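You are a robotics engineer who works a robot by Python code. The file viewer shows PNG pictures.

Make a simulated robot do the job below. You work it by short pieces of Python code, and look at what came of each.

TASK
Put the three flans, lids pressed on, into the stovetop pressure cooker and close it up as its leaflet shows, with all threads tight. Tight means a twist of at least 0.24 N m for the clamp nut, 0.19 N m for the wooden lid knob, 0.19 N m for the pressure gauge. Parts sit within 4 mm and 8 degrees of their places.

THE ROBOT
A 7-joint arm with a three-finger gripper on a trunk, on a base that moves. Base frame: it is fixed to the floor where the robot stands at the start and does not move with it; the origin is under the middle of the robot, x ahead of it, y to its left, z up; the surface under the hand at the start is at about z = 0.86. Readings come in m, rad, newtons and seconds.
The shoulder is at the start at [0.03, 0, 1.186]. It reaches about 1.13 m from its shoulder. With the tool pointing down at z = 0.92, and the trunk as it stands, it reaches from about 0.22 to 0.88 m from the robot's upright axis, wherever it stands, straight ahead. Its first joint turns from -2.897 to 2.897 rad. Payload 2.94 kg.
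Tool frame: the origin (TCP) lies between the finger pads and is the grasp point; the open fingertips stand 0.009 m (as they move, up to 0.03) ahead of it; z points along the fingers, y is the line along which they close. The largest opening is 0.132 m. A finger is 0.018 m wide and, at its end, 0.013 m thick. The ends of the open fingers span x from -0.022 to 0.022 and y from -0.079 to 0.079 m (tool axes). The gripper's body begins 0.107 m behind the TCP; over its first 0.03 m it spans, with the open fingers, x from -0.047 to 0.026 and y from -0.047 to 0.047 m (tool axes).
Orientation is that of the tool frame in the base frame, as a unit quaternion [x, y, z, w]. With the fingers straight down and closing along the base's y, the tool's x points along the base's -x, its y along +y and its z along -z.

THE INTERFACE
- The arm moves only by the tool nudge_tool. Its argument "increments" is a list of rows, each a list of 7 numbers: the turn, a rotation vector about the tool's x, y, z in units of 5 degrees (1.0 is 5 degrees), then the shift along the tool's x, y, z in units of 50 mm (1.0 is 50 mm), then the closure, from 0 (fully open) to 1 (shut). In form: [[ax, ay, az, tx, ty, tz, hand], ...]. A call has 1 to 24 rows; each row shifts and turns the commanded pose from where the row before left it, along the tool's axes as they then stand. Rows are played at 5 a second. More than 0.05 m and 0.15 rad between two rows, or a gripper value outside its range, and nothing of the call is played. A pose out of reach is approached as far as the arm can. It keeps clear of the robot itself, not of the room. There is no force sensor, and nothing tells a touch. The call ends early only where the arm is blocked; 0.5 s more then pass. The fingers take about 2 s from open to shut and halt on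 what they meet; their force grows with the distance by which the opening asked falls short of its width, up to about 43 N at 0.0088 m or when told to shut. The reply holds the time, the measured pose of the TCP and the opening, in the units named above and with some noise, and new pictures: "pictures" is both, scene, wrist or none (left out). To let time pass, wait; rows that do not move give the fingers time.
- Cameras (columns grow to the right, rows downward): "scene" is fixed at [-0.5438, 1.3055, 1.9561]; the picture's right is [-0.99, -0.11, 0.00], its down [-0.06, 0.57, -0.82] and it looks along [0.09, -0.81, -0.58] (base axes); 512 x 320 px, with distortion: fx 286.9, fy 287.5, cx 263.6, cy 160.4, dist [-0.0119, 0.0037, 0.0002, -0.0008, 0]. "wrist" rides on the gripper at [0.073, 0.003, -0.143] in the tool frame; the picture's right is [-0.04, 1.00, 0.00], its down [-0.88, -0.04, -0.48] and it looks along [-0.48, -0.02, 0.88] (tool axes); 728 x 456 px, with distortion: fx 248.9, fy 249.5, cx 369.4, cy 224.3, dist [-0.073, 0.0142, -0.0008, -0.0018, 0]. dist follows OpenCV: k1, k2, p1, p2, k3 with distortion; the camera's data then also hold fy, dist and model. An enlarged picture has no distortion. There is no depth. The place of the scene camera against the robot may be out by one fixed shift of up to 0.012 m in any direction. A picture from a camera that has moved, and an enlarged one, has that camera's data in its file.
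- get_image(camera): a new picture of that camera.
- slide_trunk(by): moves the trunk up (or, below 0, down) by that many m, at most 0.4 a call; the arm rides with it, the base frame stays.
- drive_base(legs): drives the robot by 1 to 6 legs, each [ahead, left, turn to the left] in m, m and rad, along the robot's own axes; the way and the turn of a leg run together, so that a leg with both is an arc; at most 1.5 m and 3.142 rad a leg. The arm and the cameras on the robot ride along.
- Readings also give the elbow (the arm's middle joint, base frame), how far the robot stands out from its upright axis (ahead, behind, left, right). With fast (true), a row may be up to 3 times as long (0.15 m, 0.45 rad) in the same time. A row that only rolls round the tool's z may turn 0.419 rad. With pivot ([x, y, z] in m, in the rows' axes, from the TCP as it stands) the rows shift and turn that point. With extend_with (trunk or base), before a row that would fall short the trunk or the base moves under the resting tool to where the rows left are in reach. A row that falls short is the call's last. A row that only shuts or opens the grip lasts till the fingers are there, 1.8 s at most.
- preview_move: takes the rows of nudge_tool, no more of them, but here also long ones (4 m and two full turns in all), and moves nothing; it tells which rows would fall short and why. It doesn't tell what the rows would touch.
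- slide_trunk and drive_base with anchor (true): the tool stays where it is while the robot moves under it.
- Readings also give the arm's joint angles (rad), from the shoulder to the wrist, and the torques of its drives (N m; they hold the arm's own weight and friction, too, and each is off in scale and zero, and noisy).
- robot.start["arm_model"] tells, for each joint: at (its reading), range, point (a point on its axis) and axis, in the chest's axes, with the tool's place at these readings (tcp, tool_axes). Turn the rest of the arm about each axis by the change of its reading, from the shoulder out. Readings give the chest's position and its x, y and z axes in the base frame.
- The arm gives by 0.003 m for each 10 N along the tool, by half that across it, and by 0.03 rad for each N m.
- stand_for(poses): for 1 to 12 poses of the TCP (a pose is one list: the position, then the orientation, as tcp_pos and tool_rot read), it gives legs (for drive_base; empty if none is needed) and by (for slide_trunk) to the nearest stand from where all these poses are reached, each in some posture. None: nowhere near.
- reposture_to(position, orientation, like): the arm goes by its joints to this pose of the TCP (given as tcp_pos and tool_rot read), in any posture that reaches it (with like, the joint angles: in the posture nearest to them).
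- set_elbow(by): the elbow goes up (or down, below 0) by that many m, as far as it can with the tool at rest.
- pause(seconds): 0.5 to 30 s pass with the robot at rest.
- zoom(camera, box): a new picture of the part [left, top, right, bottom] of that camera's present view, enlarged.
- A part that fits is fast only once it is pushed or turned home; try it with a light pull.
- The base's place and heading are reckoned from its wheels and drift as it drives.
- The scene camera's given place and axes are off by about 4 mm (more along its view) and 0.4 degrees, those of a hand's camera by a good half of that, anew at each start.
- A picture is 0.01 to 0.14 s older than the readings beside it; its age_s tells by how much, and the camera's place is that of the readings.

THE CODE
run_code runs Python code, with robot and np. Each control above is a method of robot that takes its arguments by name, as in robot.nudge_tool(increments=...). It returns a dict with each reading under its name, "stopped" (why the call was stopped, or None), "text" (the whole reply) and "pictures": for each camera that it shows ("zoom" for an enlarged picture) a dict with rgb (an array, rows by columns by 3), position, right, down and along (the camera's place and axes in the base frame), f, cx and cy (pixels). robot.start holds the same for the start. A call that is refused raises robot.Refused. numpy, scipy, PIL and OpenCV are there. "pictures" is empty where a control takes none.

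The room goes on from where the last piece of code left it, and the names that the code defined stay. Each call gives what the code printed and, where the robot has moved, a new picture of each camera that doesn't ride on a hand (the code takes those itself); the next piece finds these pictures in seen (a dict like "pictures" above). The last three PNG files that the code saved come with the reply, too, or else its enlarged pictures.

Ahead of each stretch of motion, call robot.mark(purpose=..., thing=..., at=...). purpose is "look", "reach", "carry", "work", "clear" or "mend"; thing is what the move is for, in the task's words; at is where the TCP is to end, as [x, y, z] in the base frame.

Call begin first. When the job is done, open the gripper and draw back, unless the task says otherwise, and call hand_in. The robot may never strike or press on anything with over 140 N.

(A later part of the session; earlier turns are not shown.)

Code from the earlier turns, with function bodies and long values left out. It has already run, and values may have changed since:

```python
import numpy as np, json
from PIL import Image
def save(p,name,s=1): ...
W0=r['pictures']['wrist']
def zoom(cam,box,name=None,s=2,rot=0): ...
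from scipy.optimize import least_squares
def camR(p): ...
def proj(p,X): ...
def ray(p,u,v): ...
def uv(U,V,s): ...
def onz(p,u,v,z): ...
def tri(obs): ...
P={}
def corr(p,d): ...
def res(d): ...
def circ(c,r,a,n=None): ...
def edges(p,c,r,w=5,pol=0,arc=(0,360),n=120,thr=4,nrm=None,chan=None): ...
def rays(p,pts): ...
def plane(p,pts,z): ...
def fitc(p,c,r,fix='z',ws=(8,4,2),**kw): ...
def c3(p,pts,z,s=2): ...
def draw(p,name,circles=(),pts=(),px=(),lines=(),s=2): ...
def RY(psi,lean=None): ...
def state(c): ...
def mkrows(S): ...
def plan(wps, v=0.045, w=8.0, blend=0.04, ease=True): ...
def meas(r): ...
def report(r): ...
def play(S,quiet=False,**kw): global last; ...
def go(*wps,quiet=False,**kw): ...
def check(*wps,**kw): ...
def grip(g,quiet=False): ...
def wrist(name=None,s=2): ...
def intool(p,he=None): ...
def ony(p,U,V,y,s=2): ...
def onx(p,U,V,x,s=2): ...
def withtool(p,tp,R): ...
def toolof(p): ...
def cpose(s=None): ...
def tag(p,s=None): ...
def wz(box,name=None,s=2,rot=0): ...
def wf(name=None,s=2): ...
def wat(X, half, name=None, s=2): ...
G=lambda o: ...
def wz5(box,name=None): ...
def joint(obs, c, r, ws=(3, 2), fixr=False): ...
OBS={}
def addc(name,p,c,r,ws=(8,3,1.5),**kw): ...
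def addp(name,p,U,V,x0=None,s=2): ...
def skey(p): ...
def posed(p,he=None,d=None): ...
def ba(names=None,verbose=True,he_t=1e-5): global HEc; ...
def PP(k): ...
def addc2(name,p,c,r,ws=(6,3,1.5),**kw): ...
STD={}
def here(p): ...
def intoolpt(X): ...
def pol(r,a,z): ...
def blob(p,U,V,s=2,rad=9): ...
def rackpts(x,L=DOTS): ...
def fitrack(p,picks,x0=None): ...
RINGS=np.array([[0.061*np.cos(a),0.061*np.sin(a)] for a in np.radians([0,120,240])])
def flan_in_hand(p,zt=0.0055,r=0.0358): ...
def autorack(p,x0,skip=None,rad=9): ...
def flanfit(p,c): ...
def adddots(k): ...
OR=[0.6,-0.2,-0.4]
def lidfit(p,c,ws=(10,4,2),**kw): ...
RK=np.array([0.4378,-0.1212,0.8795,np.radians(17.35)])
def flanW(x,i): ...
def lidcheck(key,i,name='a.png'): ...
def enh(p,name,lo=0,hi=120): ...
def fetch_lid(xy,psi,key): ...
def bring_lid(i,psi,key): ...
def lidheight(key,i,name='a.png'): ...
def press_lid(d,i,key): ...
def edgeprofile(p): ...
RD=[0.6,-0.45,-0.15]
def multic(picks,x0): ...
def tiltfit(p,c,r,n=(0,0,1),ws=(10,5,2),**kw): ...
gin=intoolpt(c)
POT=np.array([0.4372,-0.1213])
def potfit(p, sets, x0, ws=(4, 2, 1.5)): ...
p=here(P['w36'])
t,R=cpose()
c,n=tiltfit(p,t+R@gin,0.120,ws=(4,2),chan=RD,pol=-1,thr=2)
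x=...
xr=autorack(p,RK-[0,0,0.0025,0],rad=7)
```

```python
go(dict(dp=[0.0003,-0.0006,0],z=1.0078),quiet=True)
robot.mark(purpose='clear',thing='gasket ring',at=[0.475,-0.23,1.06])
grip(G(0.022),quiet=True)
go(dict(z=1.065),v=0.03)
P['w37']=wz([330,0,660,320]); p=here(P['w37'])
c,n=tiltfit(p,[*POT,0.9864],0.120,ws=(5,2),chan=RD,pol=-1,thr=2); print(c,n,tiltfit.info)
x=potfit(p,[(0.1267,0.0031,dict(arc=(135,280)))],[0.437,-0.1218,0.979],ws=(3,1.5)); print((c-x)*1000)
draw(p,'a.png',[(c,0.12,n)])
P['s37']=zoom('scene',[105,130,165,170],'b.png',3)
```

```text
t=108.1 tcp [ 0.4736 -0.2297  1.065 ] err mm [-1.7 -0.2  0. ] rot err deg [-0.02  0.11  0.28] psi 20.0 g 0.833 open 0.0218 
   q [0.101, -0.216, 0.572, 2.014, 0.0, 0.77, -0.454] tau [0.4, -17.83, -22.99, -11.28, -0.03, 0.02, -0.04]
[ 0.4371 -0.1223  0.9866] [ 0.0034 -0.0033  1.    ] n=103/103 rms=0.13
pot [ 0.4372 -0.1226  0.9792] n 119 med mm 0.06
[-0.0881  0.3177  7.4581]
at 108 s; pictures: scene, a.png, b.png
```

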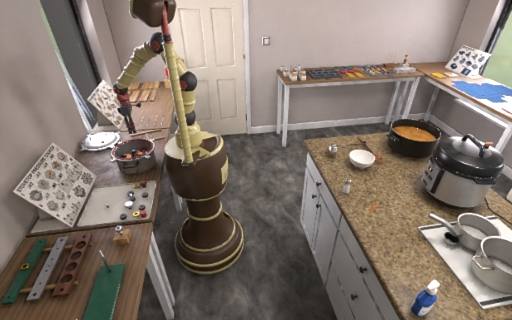

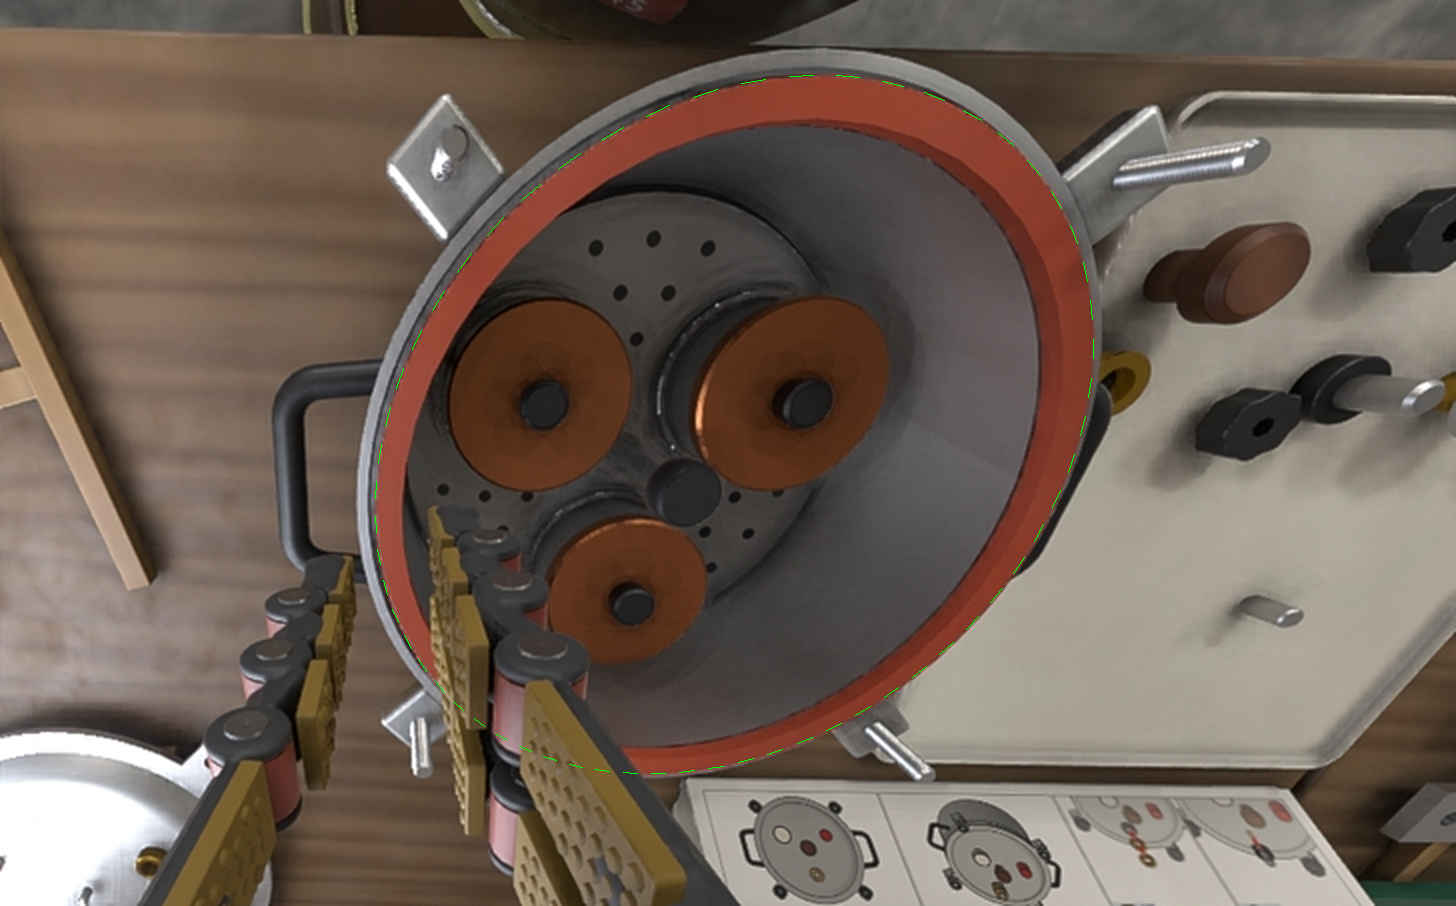

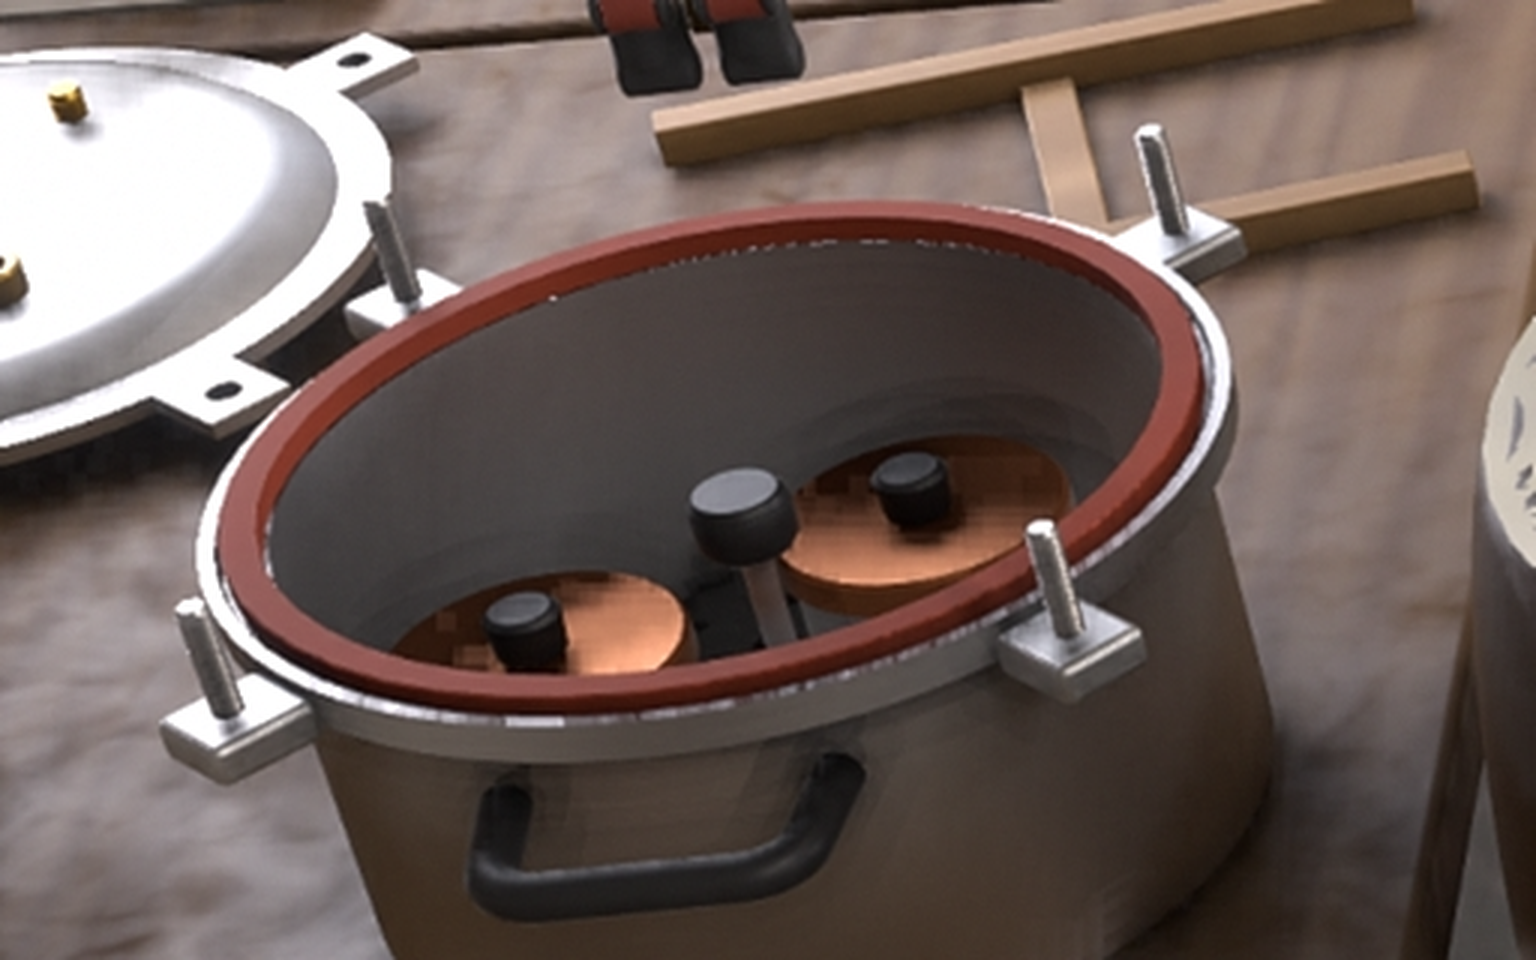

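```python
LP={'ear1':((847,123),(1131,189)),'ear2':((311,369),(200,203)),'ear3':((751,816),(511,762)),'gtop':((540,541),(461,513)),'gbase':((563,525),(488,477)),
'ctop':((745,570),(738,607)),'cbase':((767,550),(759,560)),'stop':((824,426),(946,506)),'vtop':((849,740),(780,818)),'vbase':((884,695),(824,725))}
L={}
for k,(a,b) in LP.items():
    L[k],e=tri([(PP('w2_lid'),*uv(*a,2)),(PP('w35_lid'),*uv(*b,2))]); print(k,L[k],np.round(e,4))
LC=(L['ear1']+L['ear3'])/2; print('centre',LC)
for k in L:
    d=L[k]-LC; print(k,round(np.hypot(*d[:2]),4),round(np.degrees(np.arctan2(d[1],d[0])),1),round(d[2],4))
P['s_lid']=zoom('scene',[78,126,122,154],'a.png',3)
P['w37_lid']=wz([170,270,350,380],'b.png')
```

```text
ear1 [ 0.6985 -0.2826  0.8791] [0. 0.]
ear2 [ 0.7627 -0.4736  0.8786] [0.0003 0.0003]
ear3 [ 0.9555 -0.4108  0.8773] [0.0008 0.0008]
gtop [ 0.8139 -0.407   0.9024] [0.0001 0.0001]
gbase [ 0.8135 -0.4065  0.8933] [0.0002 0.0002]
ctop [ 0.8266 -0.346   0.9039] [0.0002 0.0002]
cbase [ 0.8269 -0.3466  0.8918] [0.0001 0.0001]
stop [ 0.7792 -0.3045  0.9027] [0. 0.]
vtop [ 0.8875 -0.3279  0.9148] [0.0002 0.0002]
vbase [ 0.8867 -0.3272  0.8926] [0.0006 0.0006]
centre [ 0.827  -0.3467  0.8782]
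ear1 0.1436 153.5 0.0009
ear2 0.1423 -116.9 0.0004
ear3 0.1436 -26.5 -0.0009
gtop 0.0617 -102.2 0.0241
gbase 0.0613 -102.7 0.0151
ctop 0.0008 115.5 0.0257
cbase 0.0002 123.8 0.0136
stop 0.0638 138.6 0.0245
vtop 0.0633 17.3 0.0366
vbase 0.0628 18.2 0.0144
at 108 s; pictures: a.png, b.png
```

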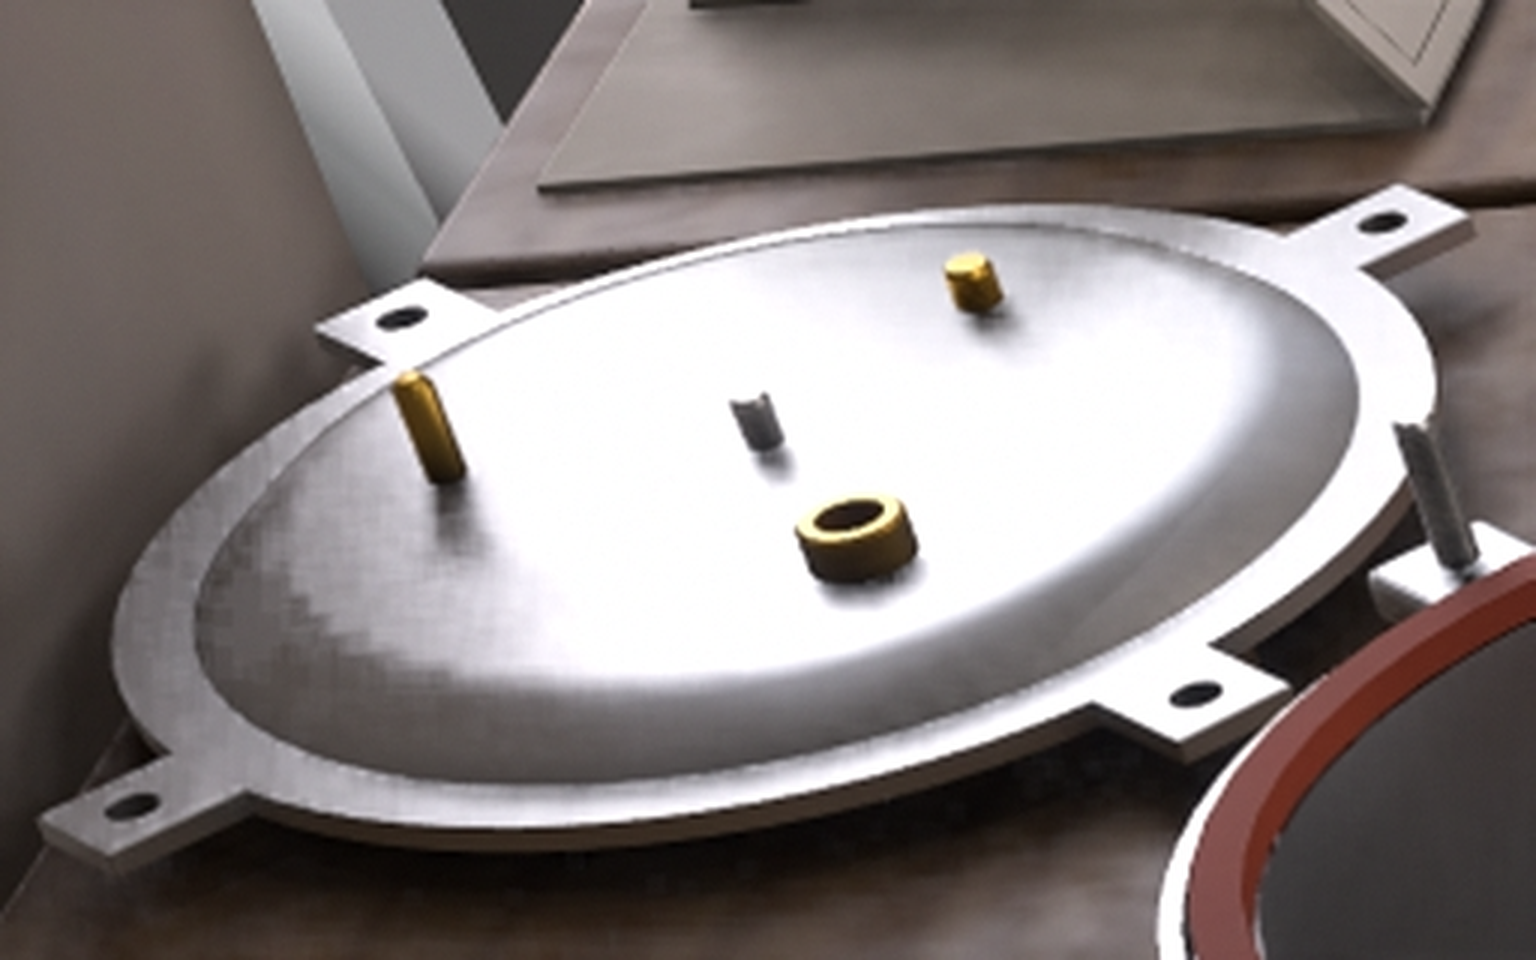

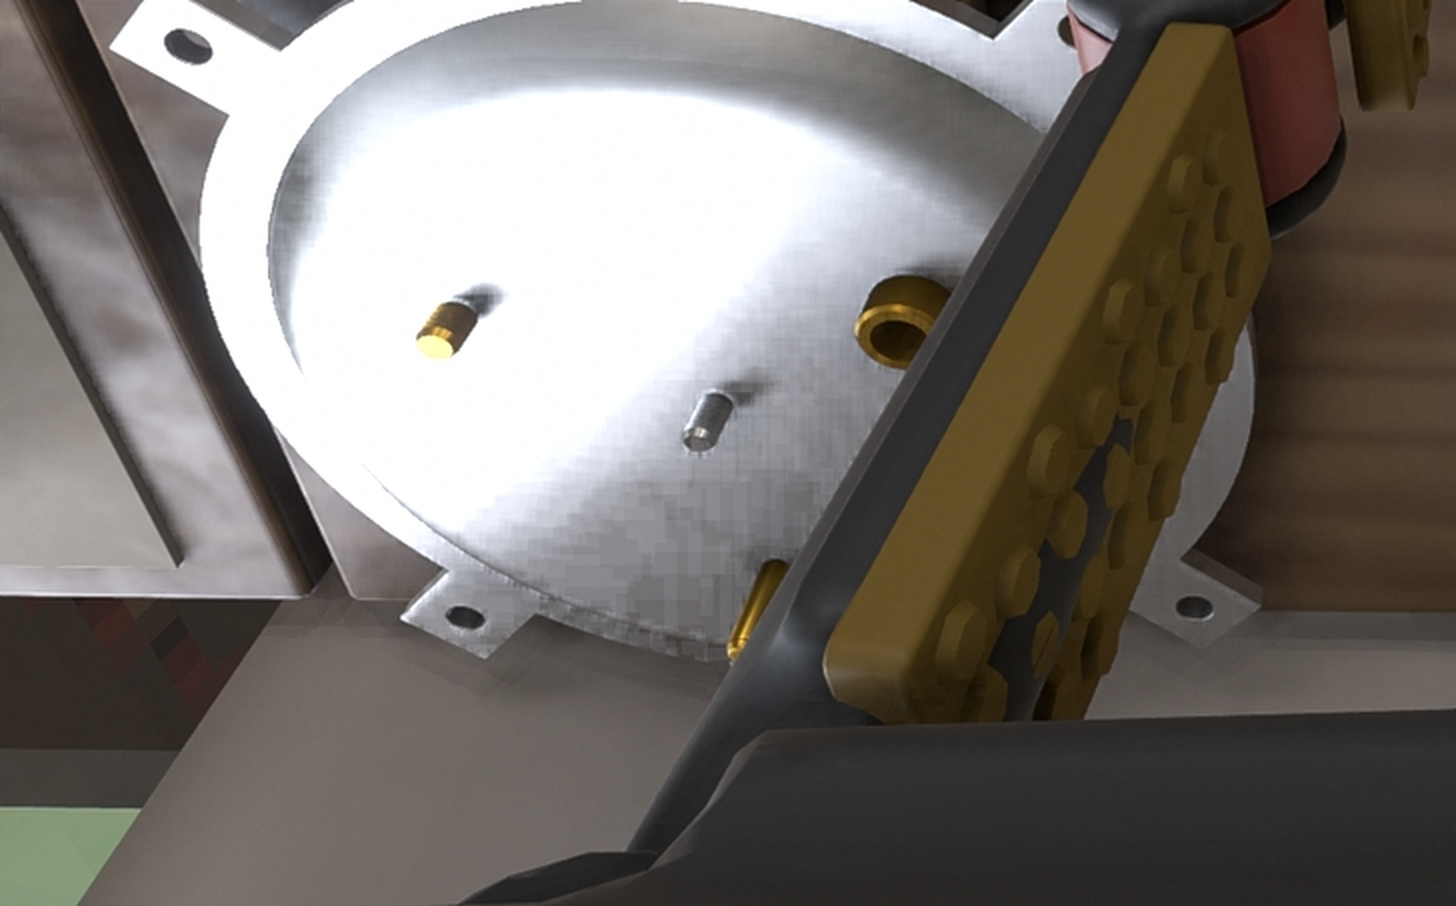

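```python
def montage(items,name,s=1):
    ims=[]
    for p,pts in items:
        draw(p,'_t.png',pts=pts,s=1); ims.append(Image.open('_t.png').convert('RGB').copy())
    import os; os.remove('_t.png')
    w,h=ims[0].size; n=len(ims); M=Image.new('RGB',(2*w,h*((n+1)//2)))
    for i,im in enumerate(ims): M.paste(im,((i%2)*w,(i//2)*h))
    M.save(name)
def wsm(X,px=60):
    q=proj(posed(tag(W0)),X)[0]; l=min(max(q[0]-px,0),728-2*px); t=min(max(q[1]-px*0.62,0),456-1.24*px)
    return wz([float(l),float(t),float(l+2*px),float(t+1.24*px)])
its=[]
for k in ('Atop','Btop','Ctop','Dtop'):
    P['w37'+k]=wsm(OBS[k]['x0'],40); its.append((PP('w37'+k),[OBS[k]['x0']]))
montage(its,'a.png')
P['w37_tray']=wz([560,60,728,280],'b.png')
P['w37f']=wf()
```

```text
at 108 s; pictures: a.png, b.png
```

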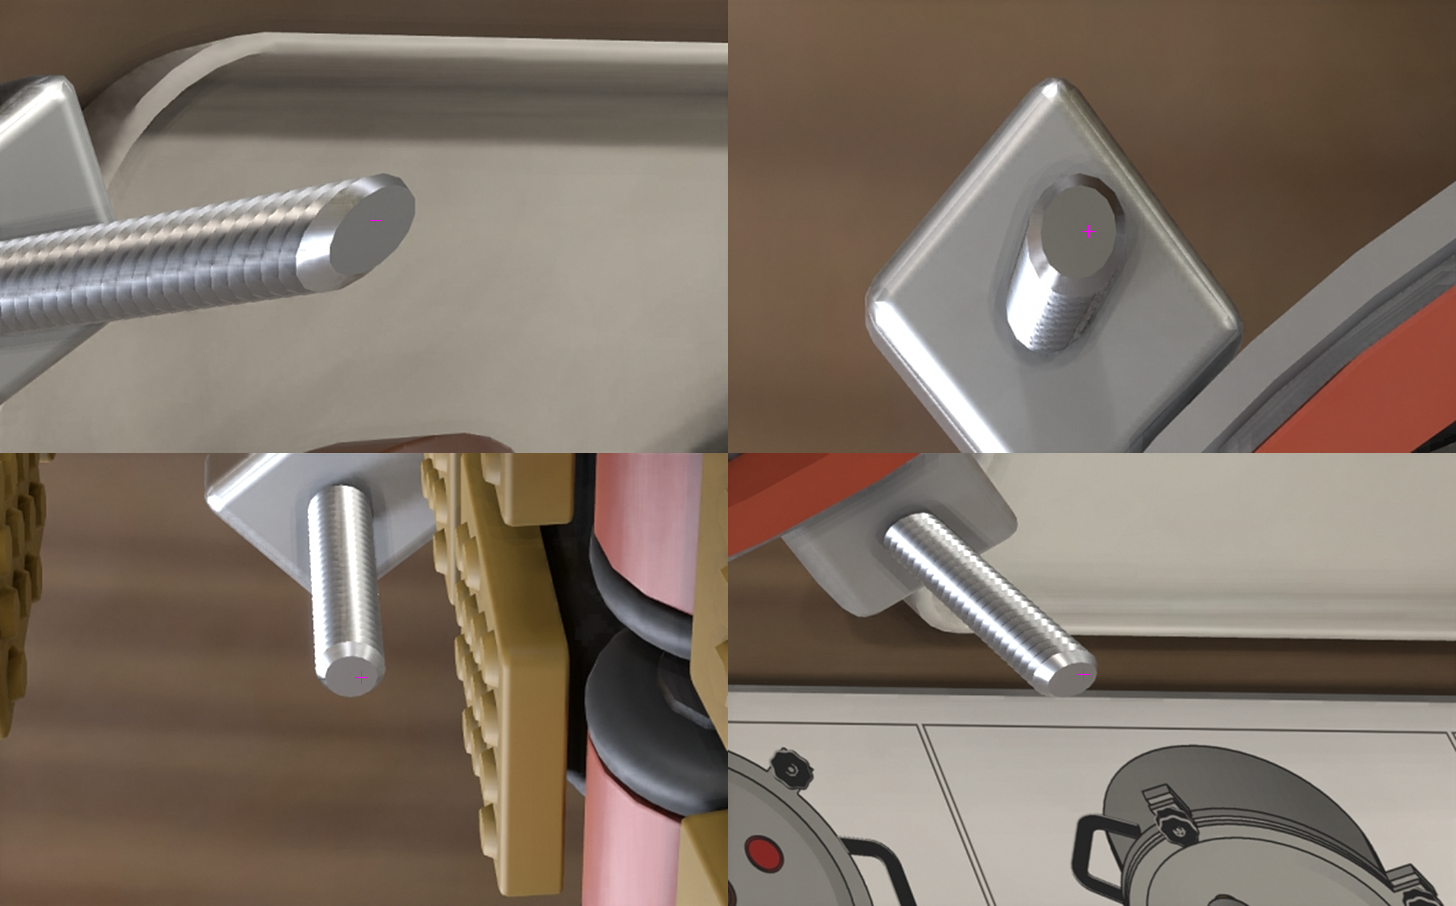

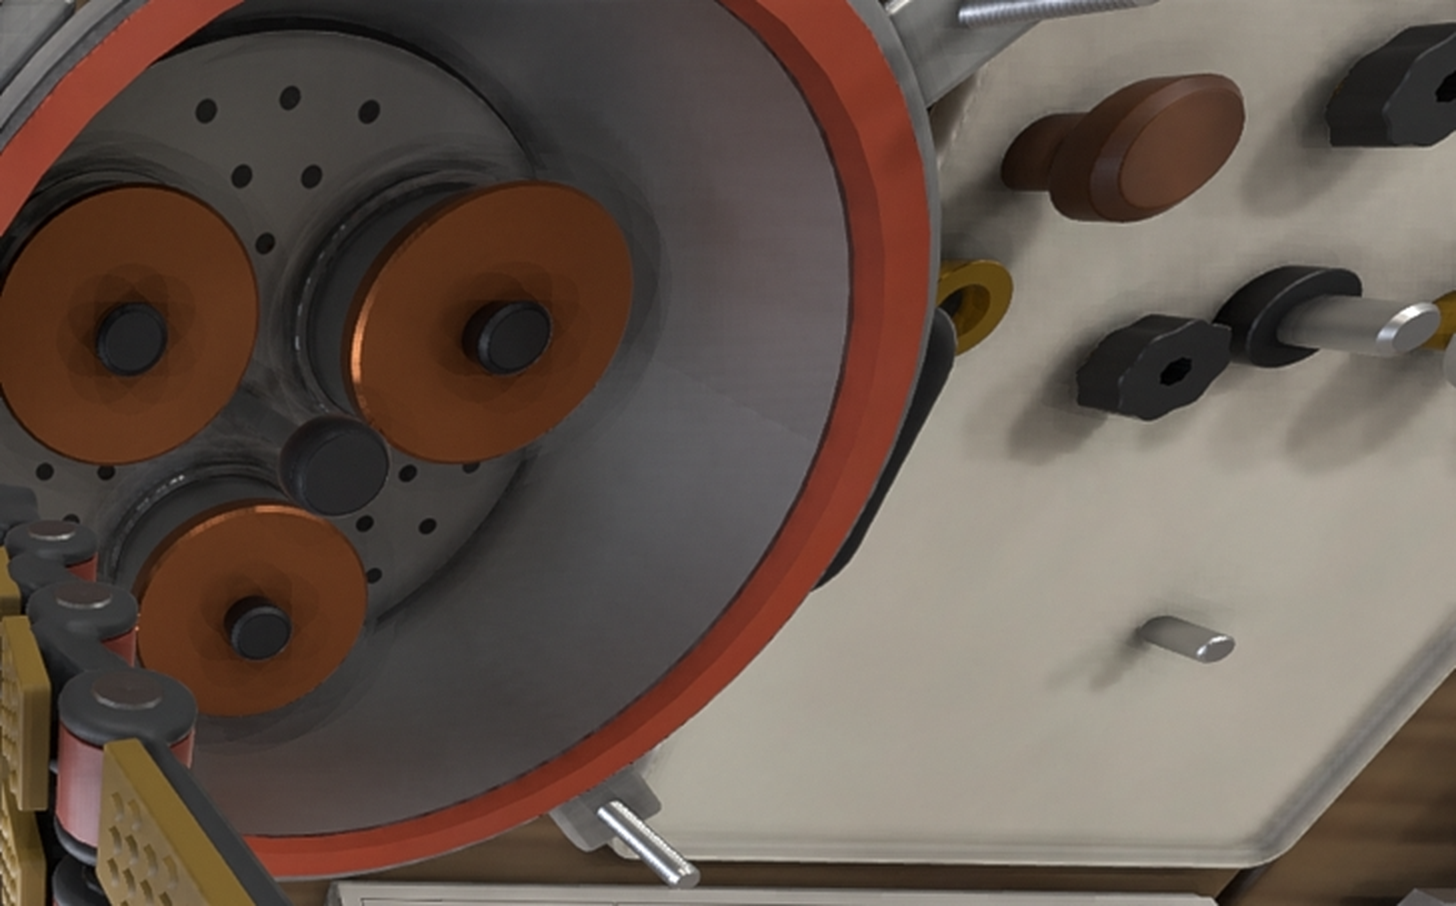

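```python
for k,(U,V) in dict(Atop=(372,228),Btop=(1080-728,232),Ctop=(348,676-453),Dtop=(1072-728,679-453)).items(): addp(k,P['w37'+k],U,V,s=1)
for k,(U,V) in dict(n1=(1175,371),reg=(1414,327),pin=(1215,648),wood=(1181,147)).items(): addp(k,P['w37_tray'],U,V)
addp('Atop',P['w29'],1234,428); addp('Btop',P['w17'],1304,569)
ba(he_t=0.002,verbose=False)
S4=np.array([OBS[k]['x0'] for k in ('Dtop','Atop','Btop','Ctop')]); SC=S4.mean(0); print(SC,STD[skey(P['w37'])])
for s_ in S4: d=s_-SC; print(s_,np.hypot(*d[:2]).round(4),(np.degrees(np.arctan2(d[1],d[0]))%90).round(2))
ua=np.radians(138.4); U_=np.array([np.cos(ua),np.sin(ua)])
tg=LC[:2]+0.0342*U_
robot.mark(purpose='reach',thing='cooker lid',at=[tg[0],tg[1],0.918])
go(dict(p=[0.66,-0.285,1.06],psi=38,g=G(0.09),b=0.07),dict(p=[*tg,0.975],psi=48.4,b=0.02),dict(z=0.955))
P['w38']=wf('w.png')
```

```text
cost 358.5642897422622 756 HE [-0.0947 -0.0029  0.4695] [-0.6703  0.1444  0.    ]
[ 0.4379 -0.1212  1.0115] [ 0.0018 -0.001   0.0018 -0.0001  0.0008 -0.0002]
[0.5051 0.0033 1.0116] 0.1415 61.65
[ 0.3134 -0.054   1.0112] 0.1415 61.65
[ 0.3707 -0.2454  1.012 ] 0.1412 61.56
[ 0.5626 -0.1888  1.0111] 0.1418 61.56
t=111.1 tcp [ 0.8    -0.3245  0.9561] err mm [-1.4 -0.5  1.1] rot err deg [0.16 0.2  0.01] psi 48.4 g 0.318 open 0.0896 
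   q [0.185, 0.681, 0.396, 1.107, 0.003, 0.955, -1.033] tau [-0.04, -41.92, -33.07, -13.39, -0.12, 0.08, 0.0]
at 111 s; pictures: scene, w.png
```

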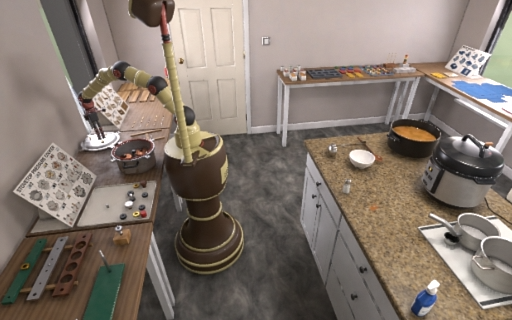

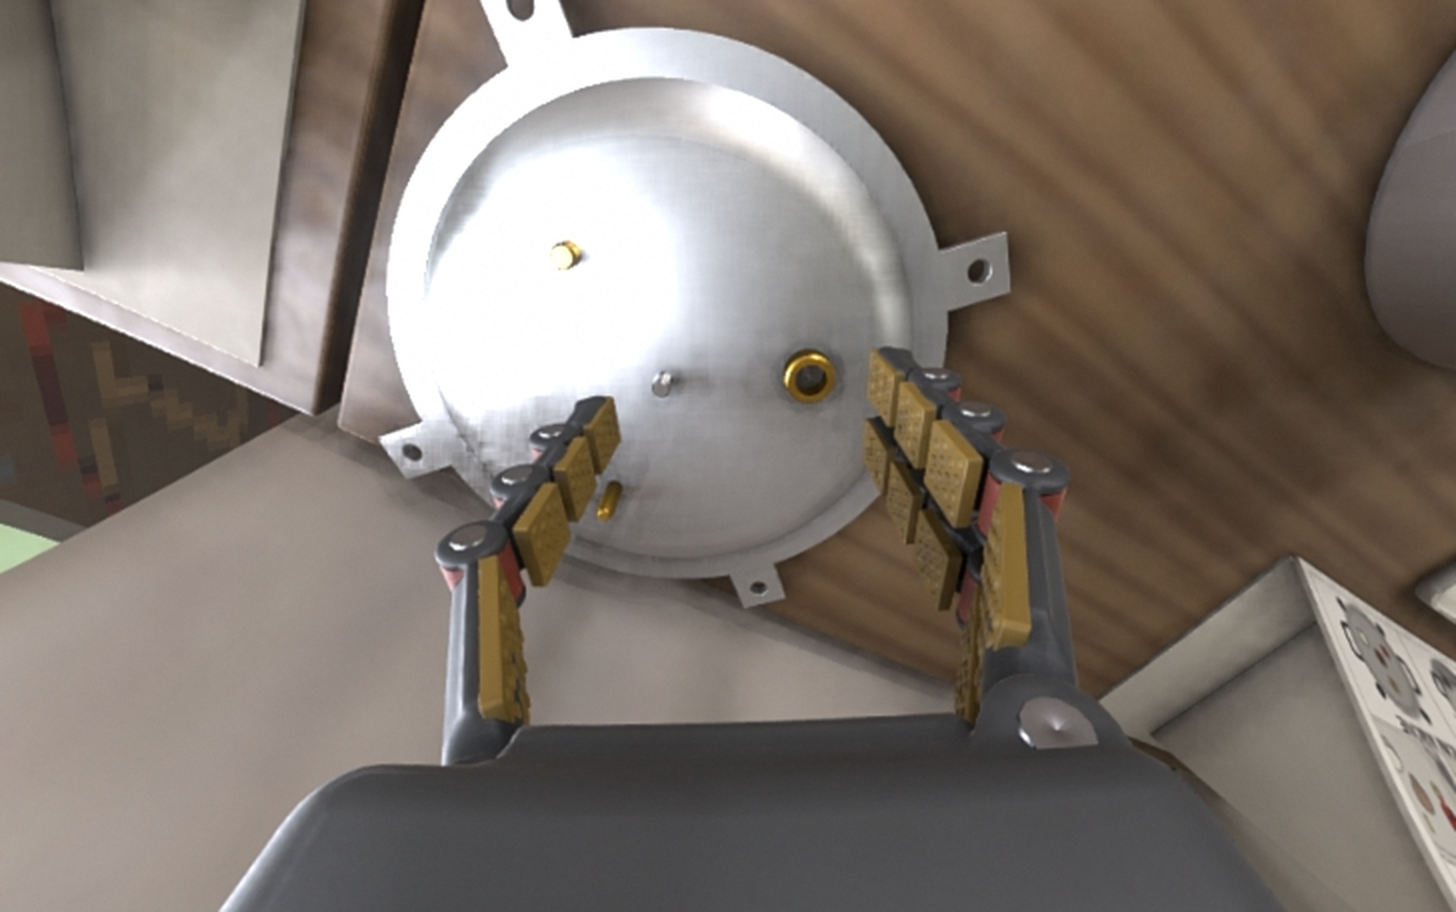

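```python
for n,o in OBS.items():
    if o['kind']=='p' and o['x0'] is not None:
        for j,(p_,e) in enumerate(o['obs']):
            r_=np.linalg.norm(proj(posed(p_),o['x0'])[0]-e[0])
            if r_>3: print(n,j,np.round(p_['s'][:4],3),round(r_,1))
OBS['Btop']['obs'].pop(); addp('Ctop',P['w17'],1304,569)
ba(he_t=0.002,verbose=False)
S4=np.array([OBS[k]['x0'] for k in ('Dtop','Atop','Btop','Ctop')]); SC=S4.mean(0); print(SC)
for s_ in S4: d=s_-SC; print(s_,np.hypot(*d[:2]).round(4),(np.degrees(np.arctan2(d[1],d[0]))%90).round(2))
L['ear4']=2*LC-L['ear2']
its=[]
for k in ('ear1','ear4','ear3','gtop'):
    P['w38'+k]=wsm(L[k],40); its.append((PP('w38'+k),[L[k]]))
montage(its,'a.png')
its=[]
for k in ('ctop','stop','vtop','ear2'):
    P['w38'+k]=wsm(L[k],40); its.append((PP('w38'+k),[L[k]]))
montage(its,'b.png')
P['w38_lid']=wz([180,0,520,310])
```

```text
Dtop 3 [ 0.437 -0.122  0.979 -2.   ] 3.1
cost 52.370251690049614 756 HE [-0.115  -0.0113  0.4666] [0.627  0.3397 0.    ]
[ 0.4367 -0.1213  1.0109]
[0.5041 0.0035 1.0112] 0.1418 61.63
[ 0.3118 -0.0538  1.0106] 0.142 61.61
[ 0.3692 -0.2458  1.0112] 0.1416 61.55
[ 0.5617 -0.189   1.0106] 0.1422 61.54
at 111 s; pictures: a.png, b.png
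```

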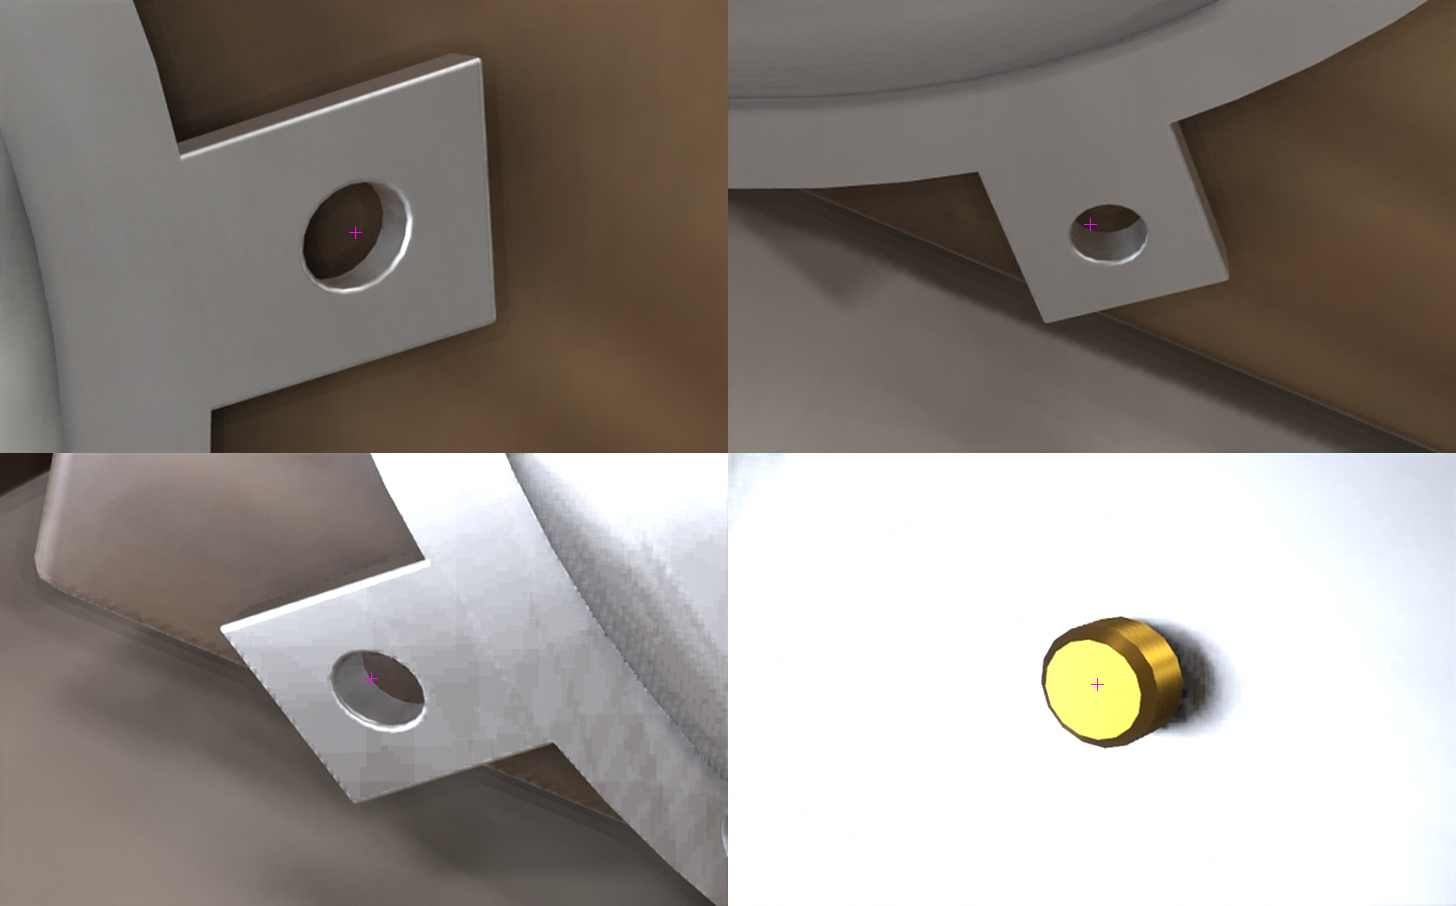

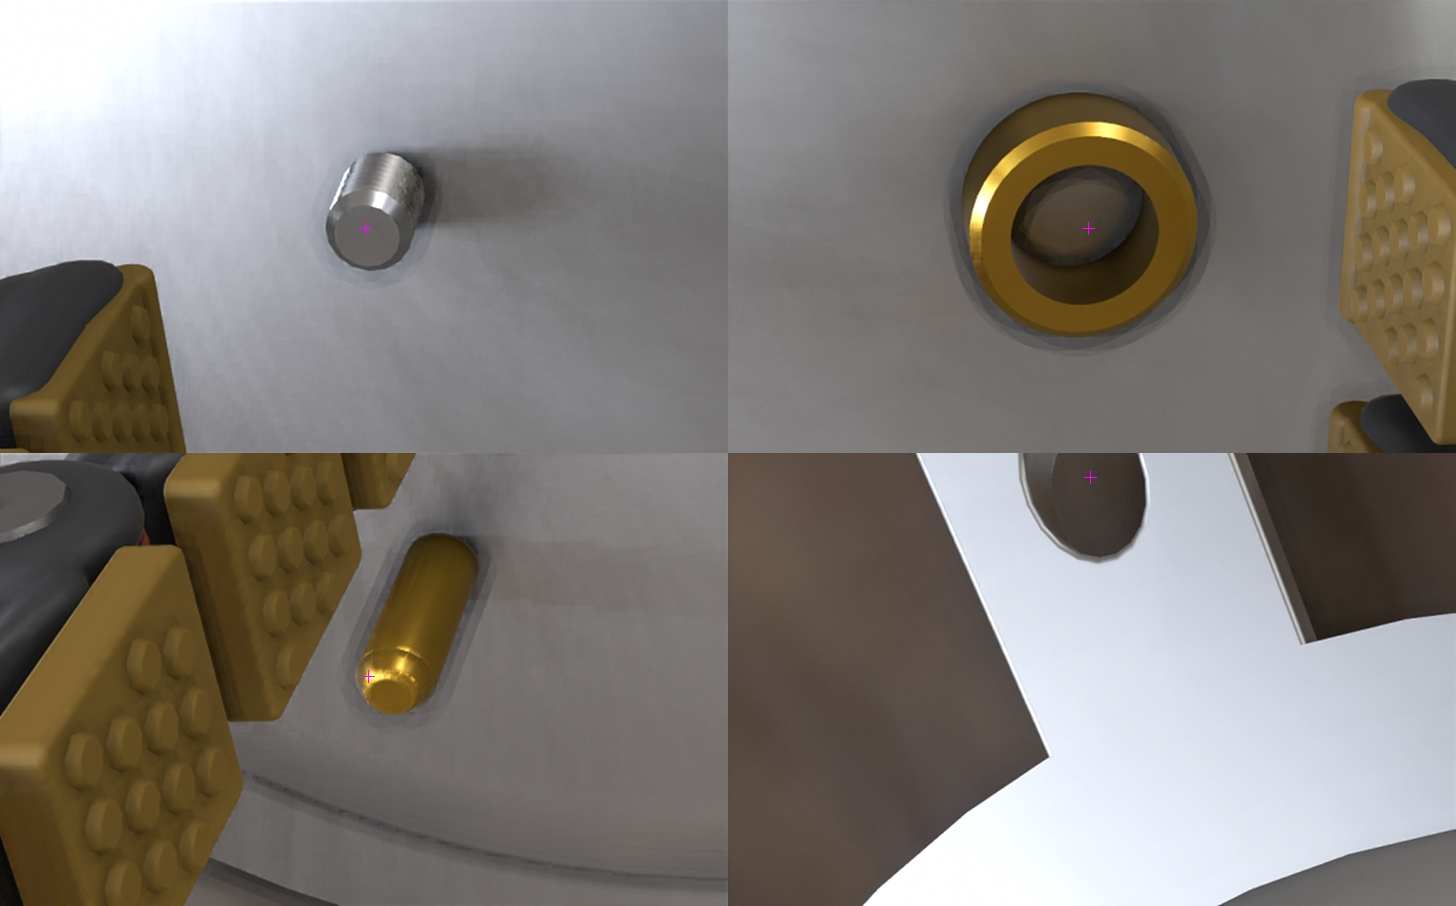

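```python
for n in ('ear1','ear2','gstud'): OBS.pop(n)
for k,(a,b) in LP.items():
    if 'base' in k: continue
    addp('L'+k,P['w2_lid'],*a); addp('L'+k,P['w35_lid'],*b)
K38=dict(ear1=(357,236),ear4=(1108-728,234),ear3=(378,690-453),gtop=(1093-728,689-453),ctop=(367,237),stop=(1085-728,235),vtop=(393,695-453))
for k,(U,V) in K38.items(): addp('L'+k,P['w38'+k],U,V,s=1)
for k,(U,V) in dict(ear2=(188,45),ear3=(464,618),ear4=(1194,607),gtop=(435,347),ctop=(700,441)).items(): addp('L'+k,P['w37_lid'],U,V)
ba(he_t=0.002,verbose=False); print(STD[skey(P['w38'])]*1000)
E=np.array([OBS['Lear%d'%i]['x0'] for i in (1,2,3,4)]); LC=E.mean(0); print(LC)
for k in ('ear1','ear2','ear3','ear4','gtop','ctop','stop','vtop'):
    L[k]=OBS['L'+k]['x0']; d=L[k]-LC; print(k,L[k],round(np.hypot(*d[:2]),4),round(np.degrees(np.arctan2(d[1],d[0])),2),round(d[2],4))
print('hole',fitc(PP('w38ear1'),L['ear1'],0.005,ws=(10,5,3)),fitc.info)
print('hole picks',c3(PP('w38ear1'),[(303,250),(365,180),(411,220),(345,291)],L['ear1'][2],s=1))
print('socket in',c3(PP('w38stop'),[(284,235),(360,165),(431,235),(355,305)],L['stop'][2],s=1),'out',c3(PP('w38stop'),[(241,235),(360,122),(470,225),(350,336)],L['stop'][2]-0.001,s=1))
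print('cstud',c3(PP('w38ctop'),[(326,230),(368,191),(411,228),(370,269)],L['ctop'][2]-0.001,s=1))
print('gstud',c3(PP('w38gtop'),[(314,230),(362,172),(428,235),(378,294)],L['gtop'][2]-0.001,s=1))
print('pot stud',c3(PP('w37Btop'),[(300,232),(355,174),(398,222),(345,296)],1.010,s=1))
print('flange',fitc(PP('w38_lid'),LC,0.1265,ws=(6,3,1.5),pol=-1),fitc.info)
pc=onz(here(P['w38ctop']),367,237,L['ctop'][2]); ps=onz(here(P['w38stop']),357,235,L['stop'][2]); print(pc,ps,np.degrees(np.arctan2(*(ps-pc)[1::-1])))
```

```text
cost 57.92648206451328 808 HE [-0.1171 -0.0258  0.4853] [ 0.5684  0.3959 -0.    ]
[ 0.447   0.34   -0.7197 -0.1782  0.5819 -0.067 ]
[ 0.826  -0.3452  0.88  ]
ear1 [ 0.6987 -0.2819  0.8802] 0.1422 153.55 0.0001
ear2 [ 0.7627 -0.4724  0.8797] 0.1421 -116.48 -0.0003
ear3 [ 0.9535 -0.4085  0.8801] 0.1423 -26.42 0.0
ear4 [ 0.8893 -0.2181  0.8802] 0.142 63.54 0.0002
gtop [ 0.8139 -0.4062  0.9036] 0.0622 -101.3 0.0236
ctop [ 0.8265 -0.3449  0.9053] 0.0005 35.35 0.0252
stop [ 0.7795 -0.3039  0.9036] 0.0622 138.41 0.0236
vtop [ 0.8847 -0.3252  0.9183] 0.062 18.86 0.0382
hole (array([ 0.6989, -0.2821,  0.8802]), np.float64(0.005039582218267591)) n=120/120 rms=0.06mm
hole picks (array([ 0.6987, -0.2819,  0.8802]), 0.005227276871263883)
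socket in (array([ 0.7795, -0.3038,  0.9036]), 0.0067979547329181135) out (array([ 0.7795, -0.3039,  0.9026]), 0.010512765565965664)
cstud (array([ 0.8263, -0.3451,  0.9043]), 0.00387941190012134)
gstud (array([ 0.8137, -0.4061,  0.9026]), 0.00489001252050095)
pot stud (array([ 0.3693, -0.2461,  1.01  ]), 0.0039045278385966722)
flange (array([ 0.8259, -0.3457,  0.88  ]), np.float64(0.12703170020698884)) n=89/91 rms=0.14mm
[ 0.8267 -0.3455  0.9053] [ 0.7797 -0.3045  0.9036] 138.95915850164005
at 111 s; pictures: none, as the robot has not moved
```

```python
ua=np.radians(138.7); U_=np.array([np.cos(ua),np.sin(ua)])
tg=np.array([0.8264,-0.3456])+0.0339*U_
go(dict(p=[*tg,0.9198],psi=48.7,g=G(0.087)),v=0.02)
grip(G(0.066))
P['w39']=wz([270,130,470,280],'a.png')
P['s39']=zoom('scene',[72,118,128,153],'b.png',3)
```

```text
t=112.4 tcp [ 0.7994 -0.3232  0.9208] err mm [-1.5  0.   1. ] rot err deg [0.11 0.3  0.23] psi 48.7 g 0.341 open 0.0874 
   q [0.183, 0.723, 0.414, 1.094, 0.003, 0.911, -1.04] tau [0.84, -42.87, -33.13, -13.34, -0.03, 0.08, -0.11]
t=113.6 tcp [ 0.7989 -0.3225  0.9217] err mm [-2.   0.7  1.9] rot err deg [0.07 0.41 0.23] psi 48.7 g 0.500 open 0.0751 
   q [0.183, 0.724, 0.412, 1.093, 0.002, 0.915, -1.038] tau [0.37, -42.17, -31.9, -12.74, -0.01, -0.25, -0.09]
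at 114 s; pictures: scene, a.png, b.png
```

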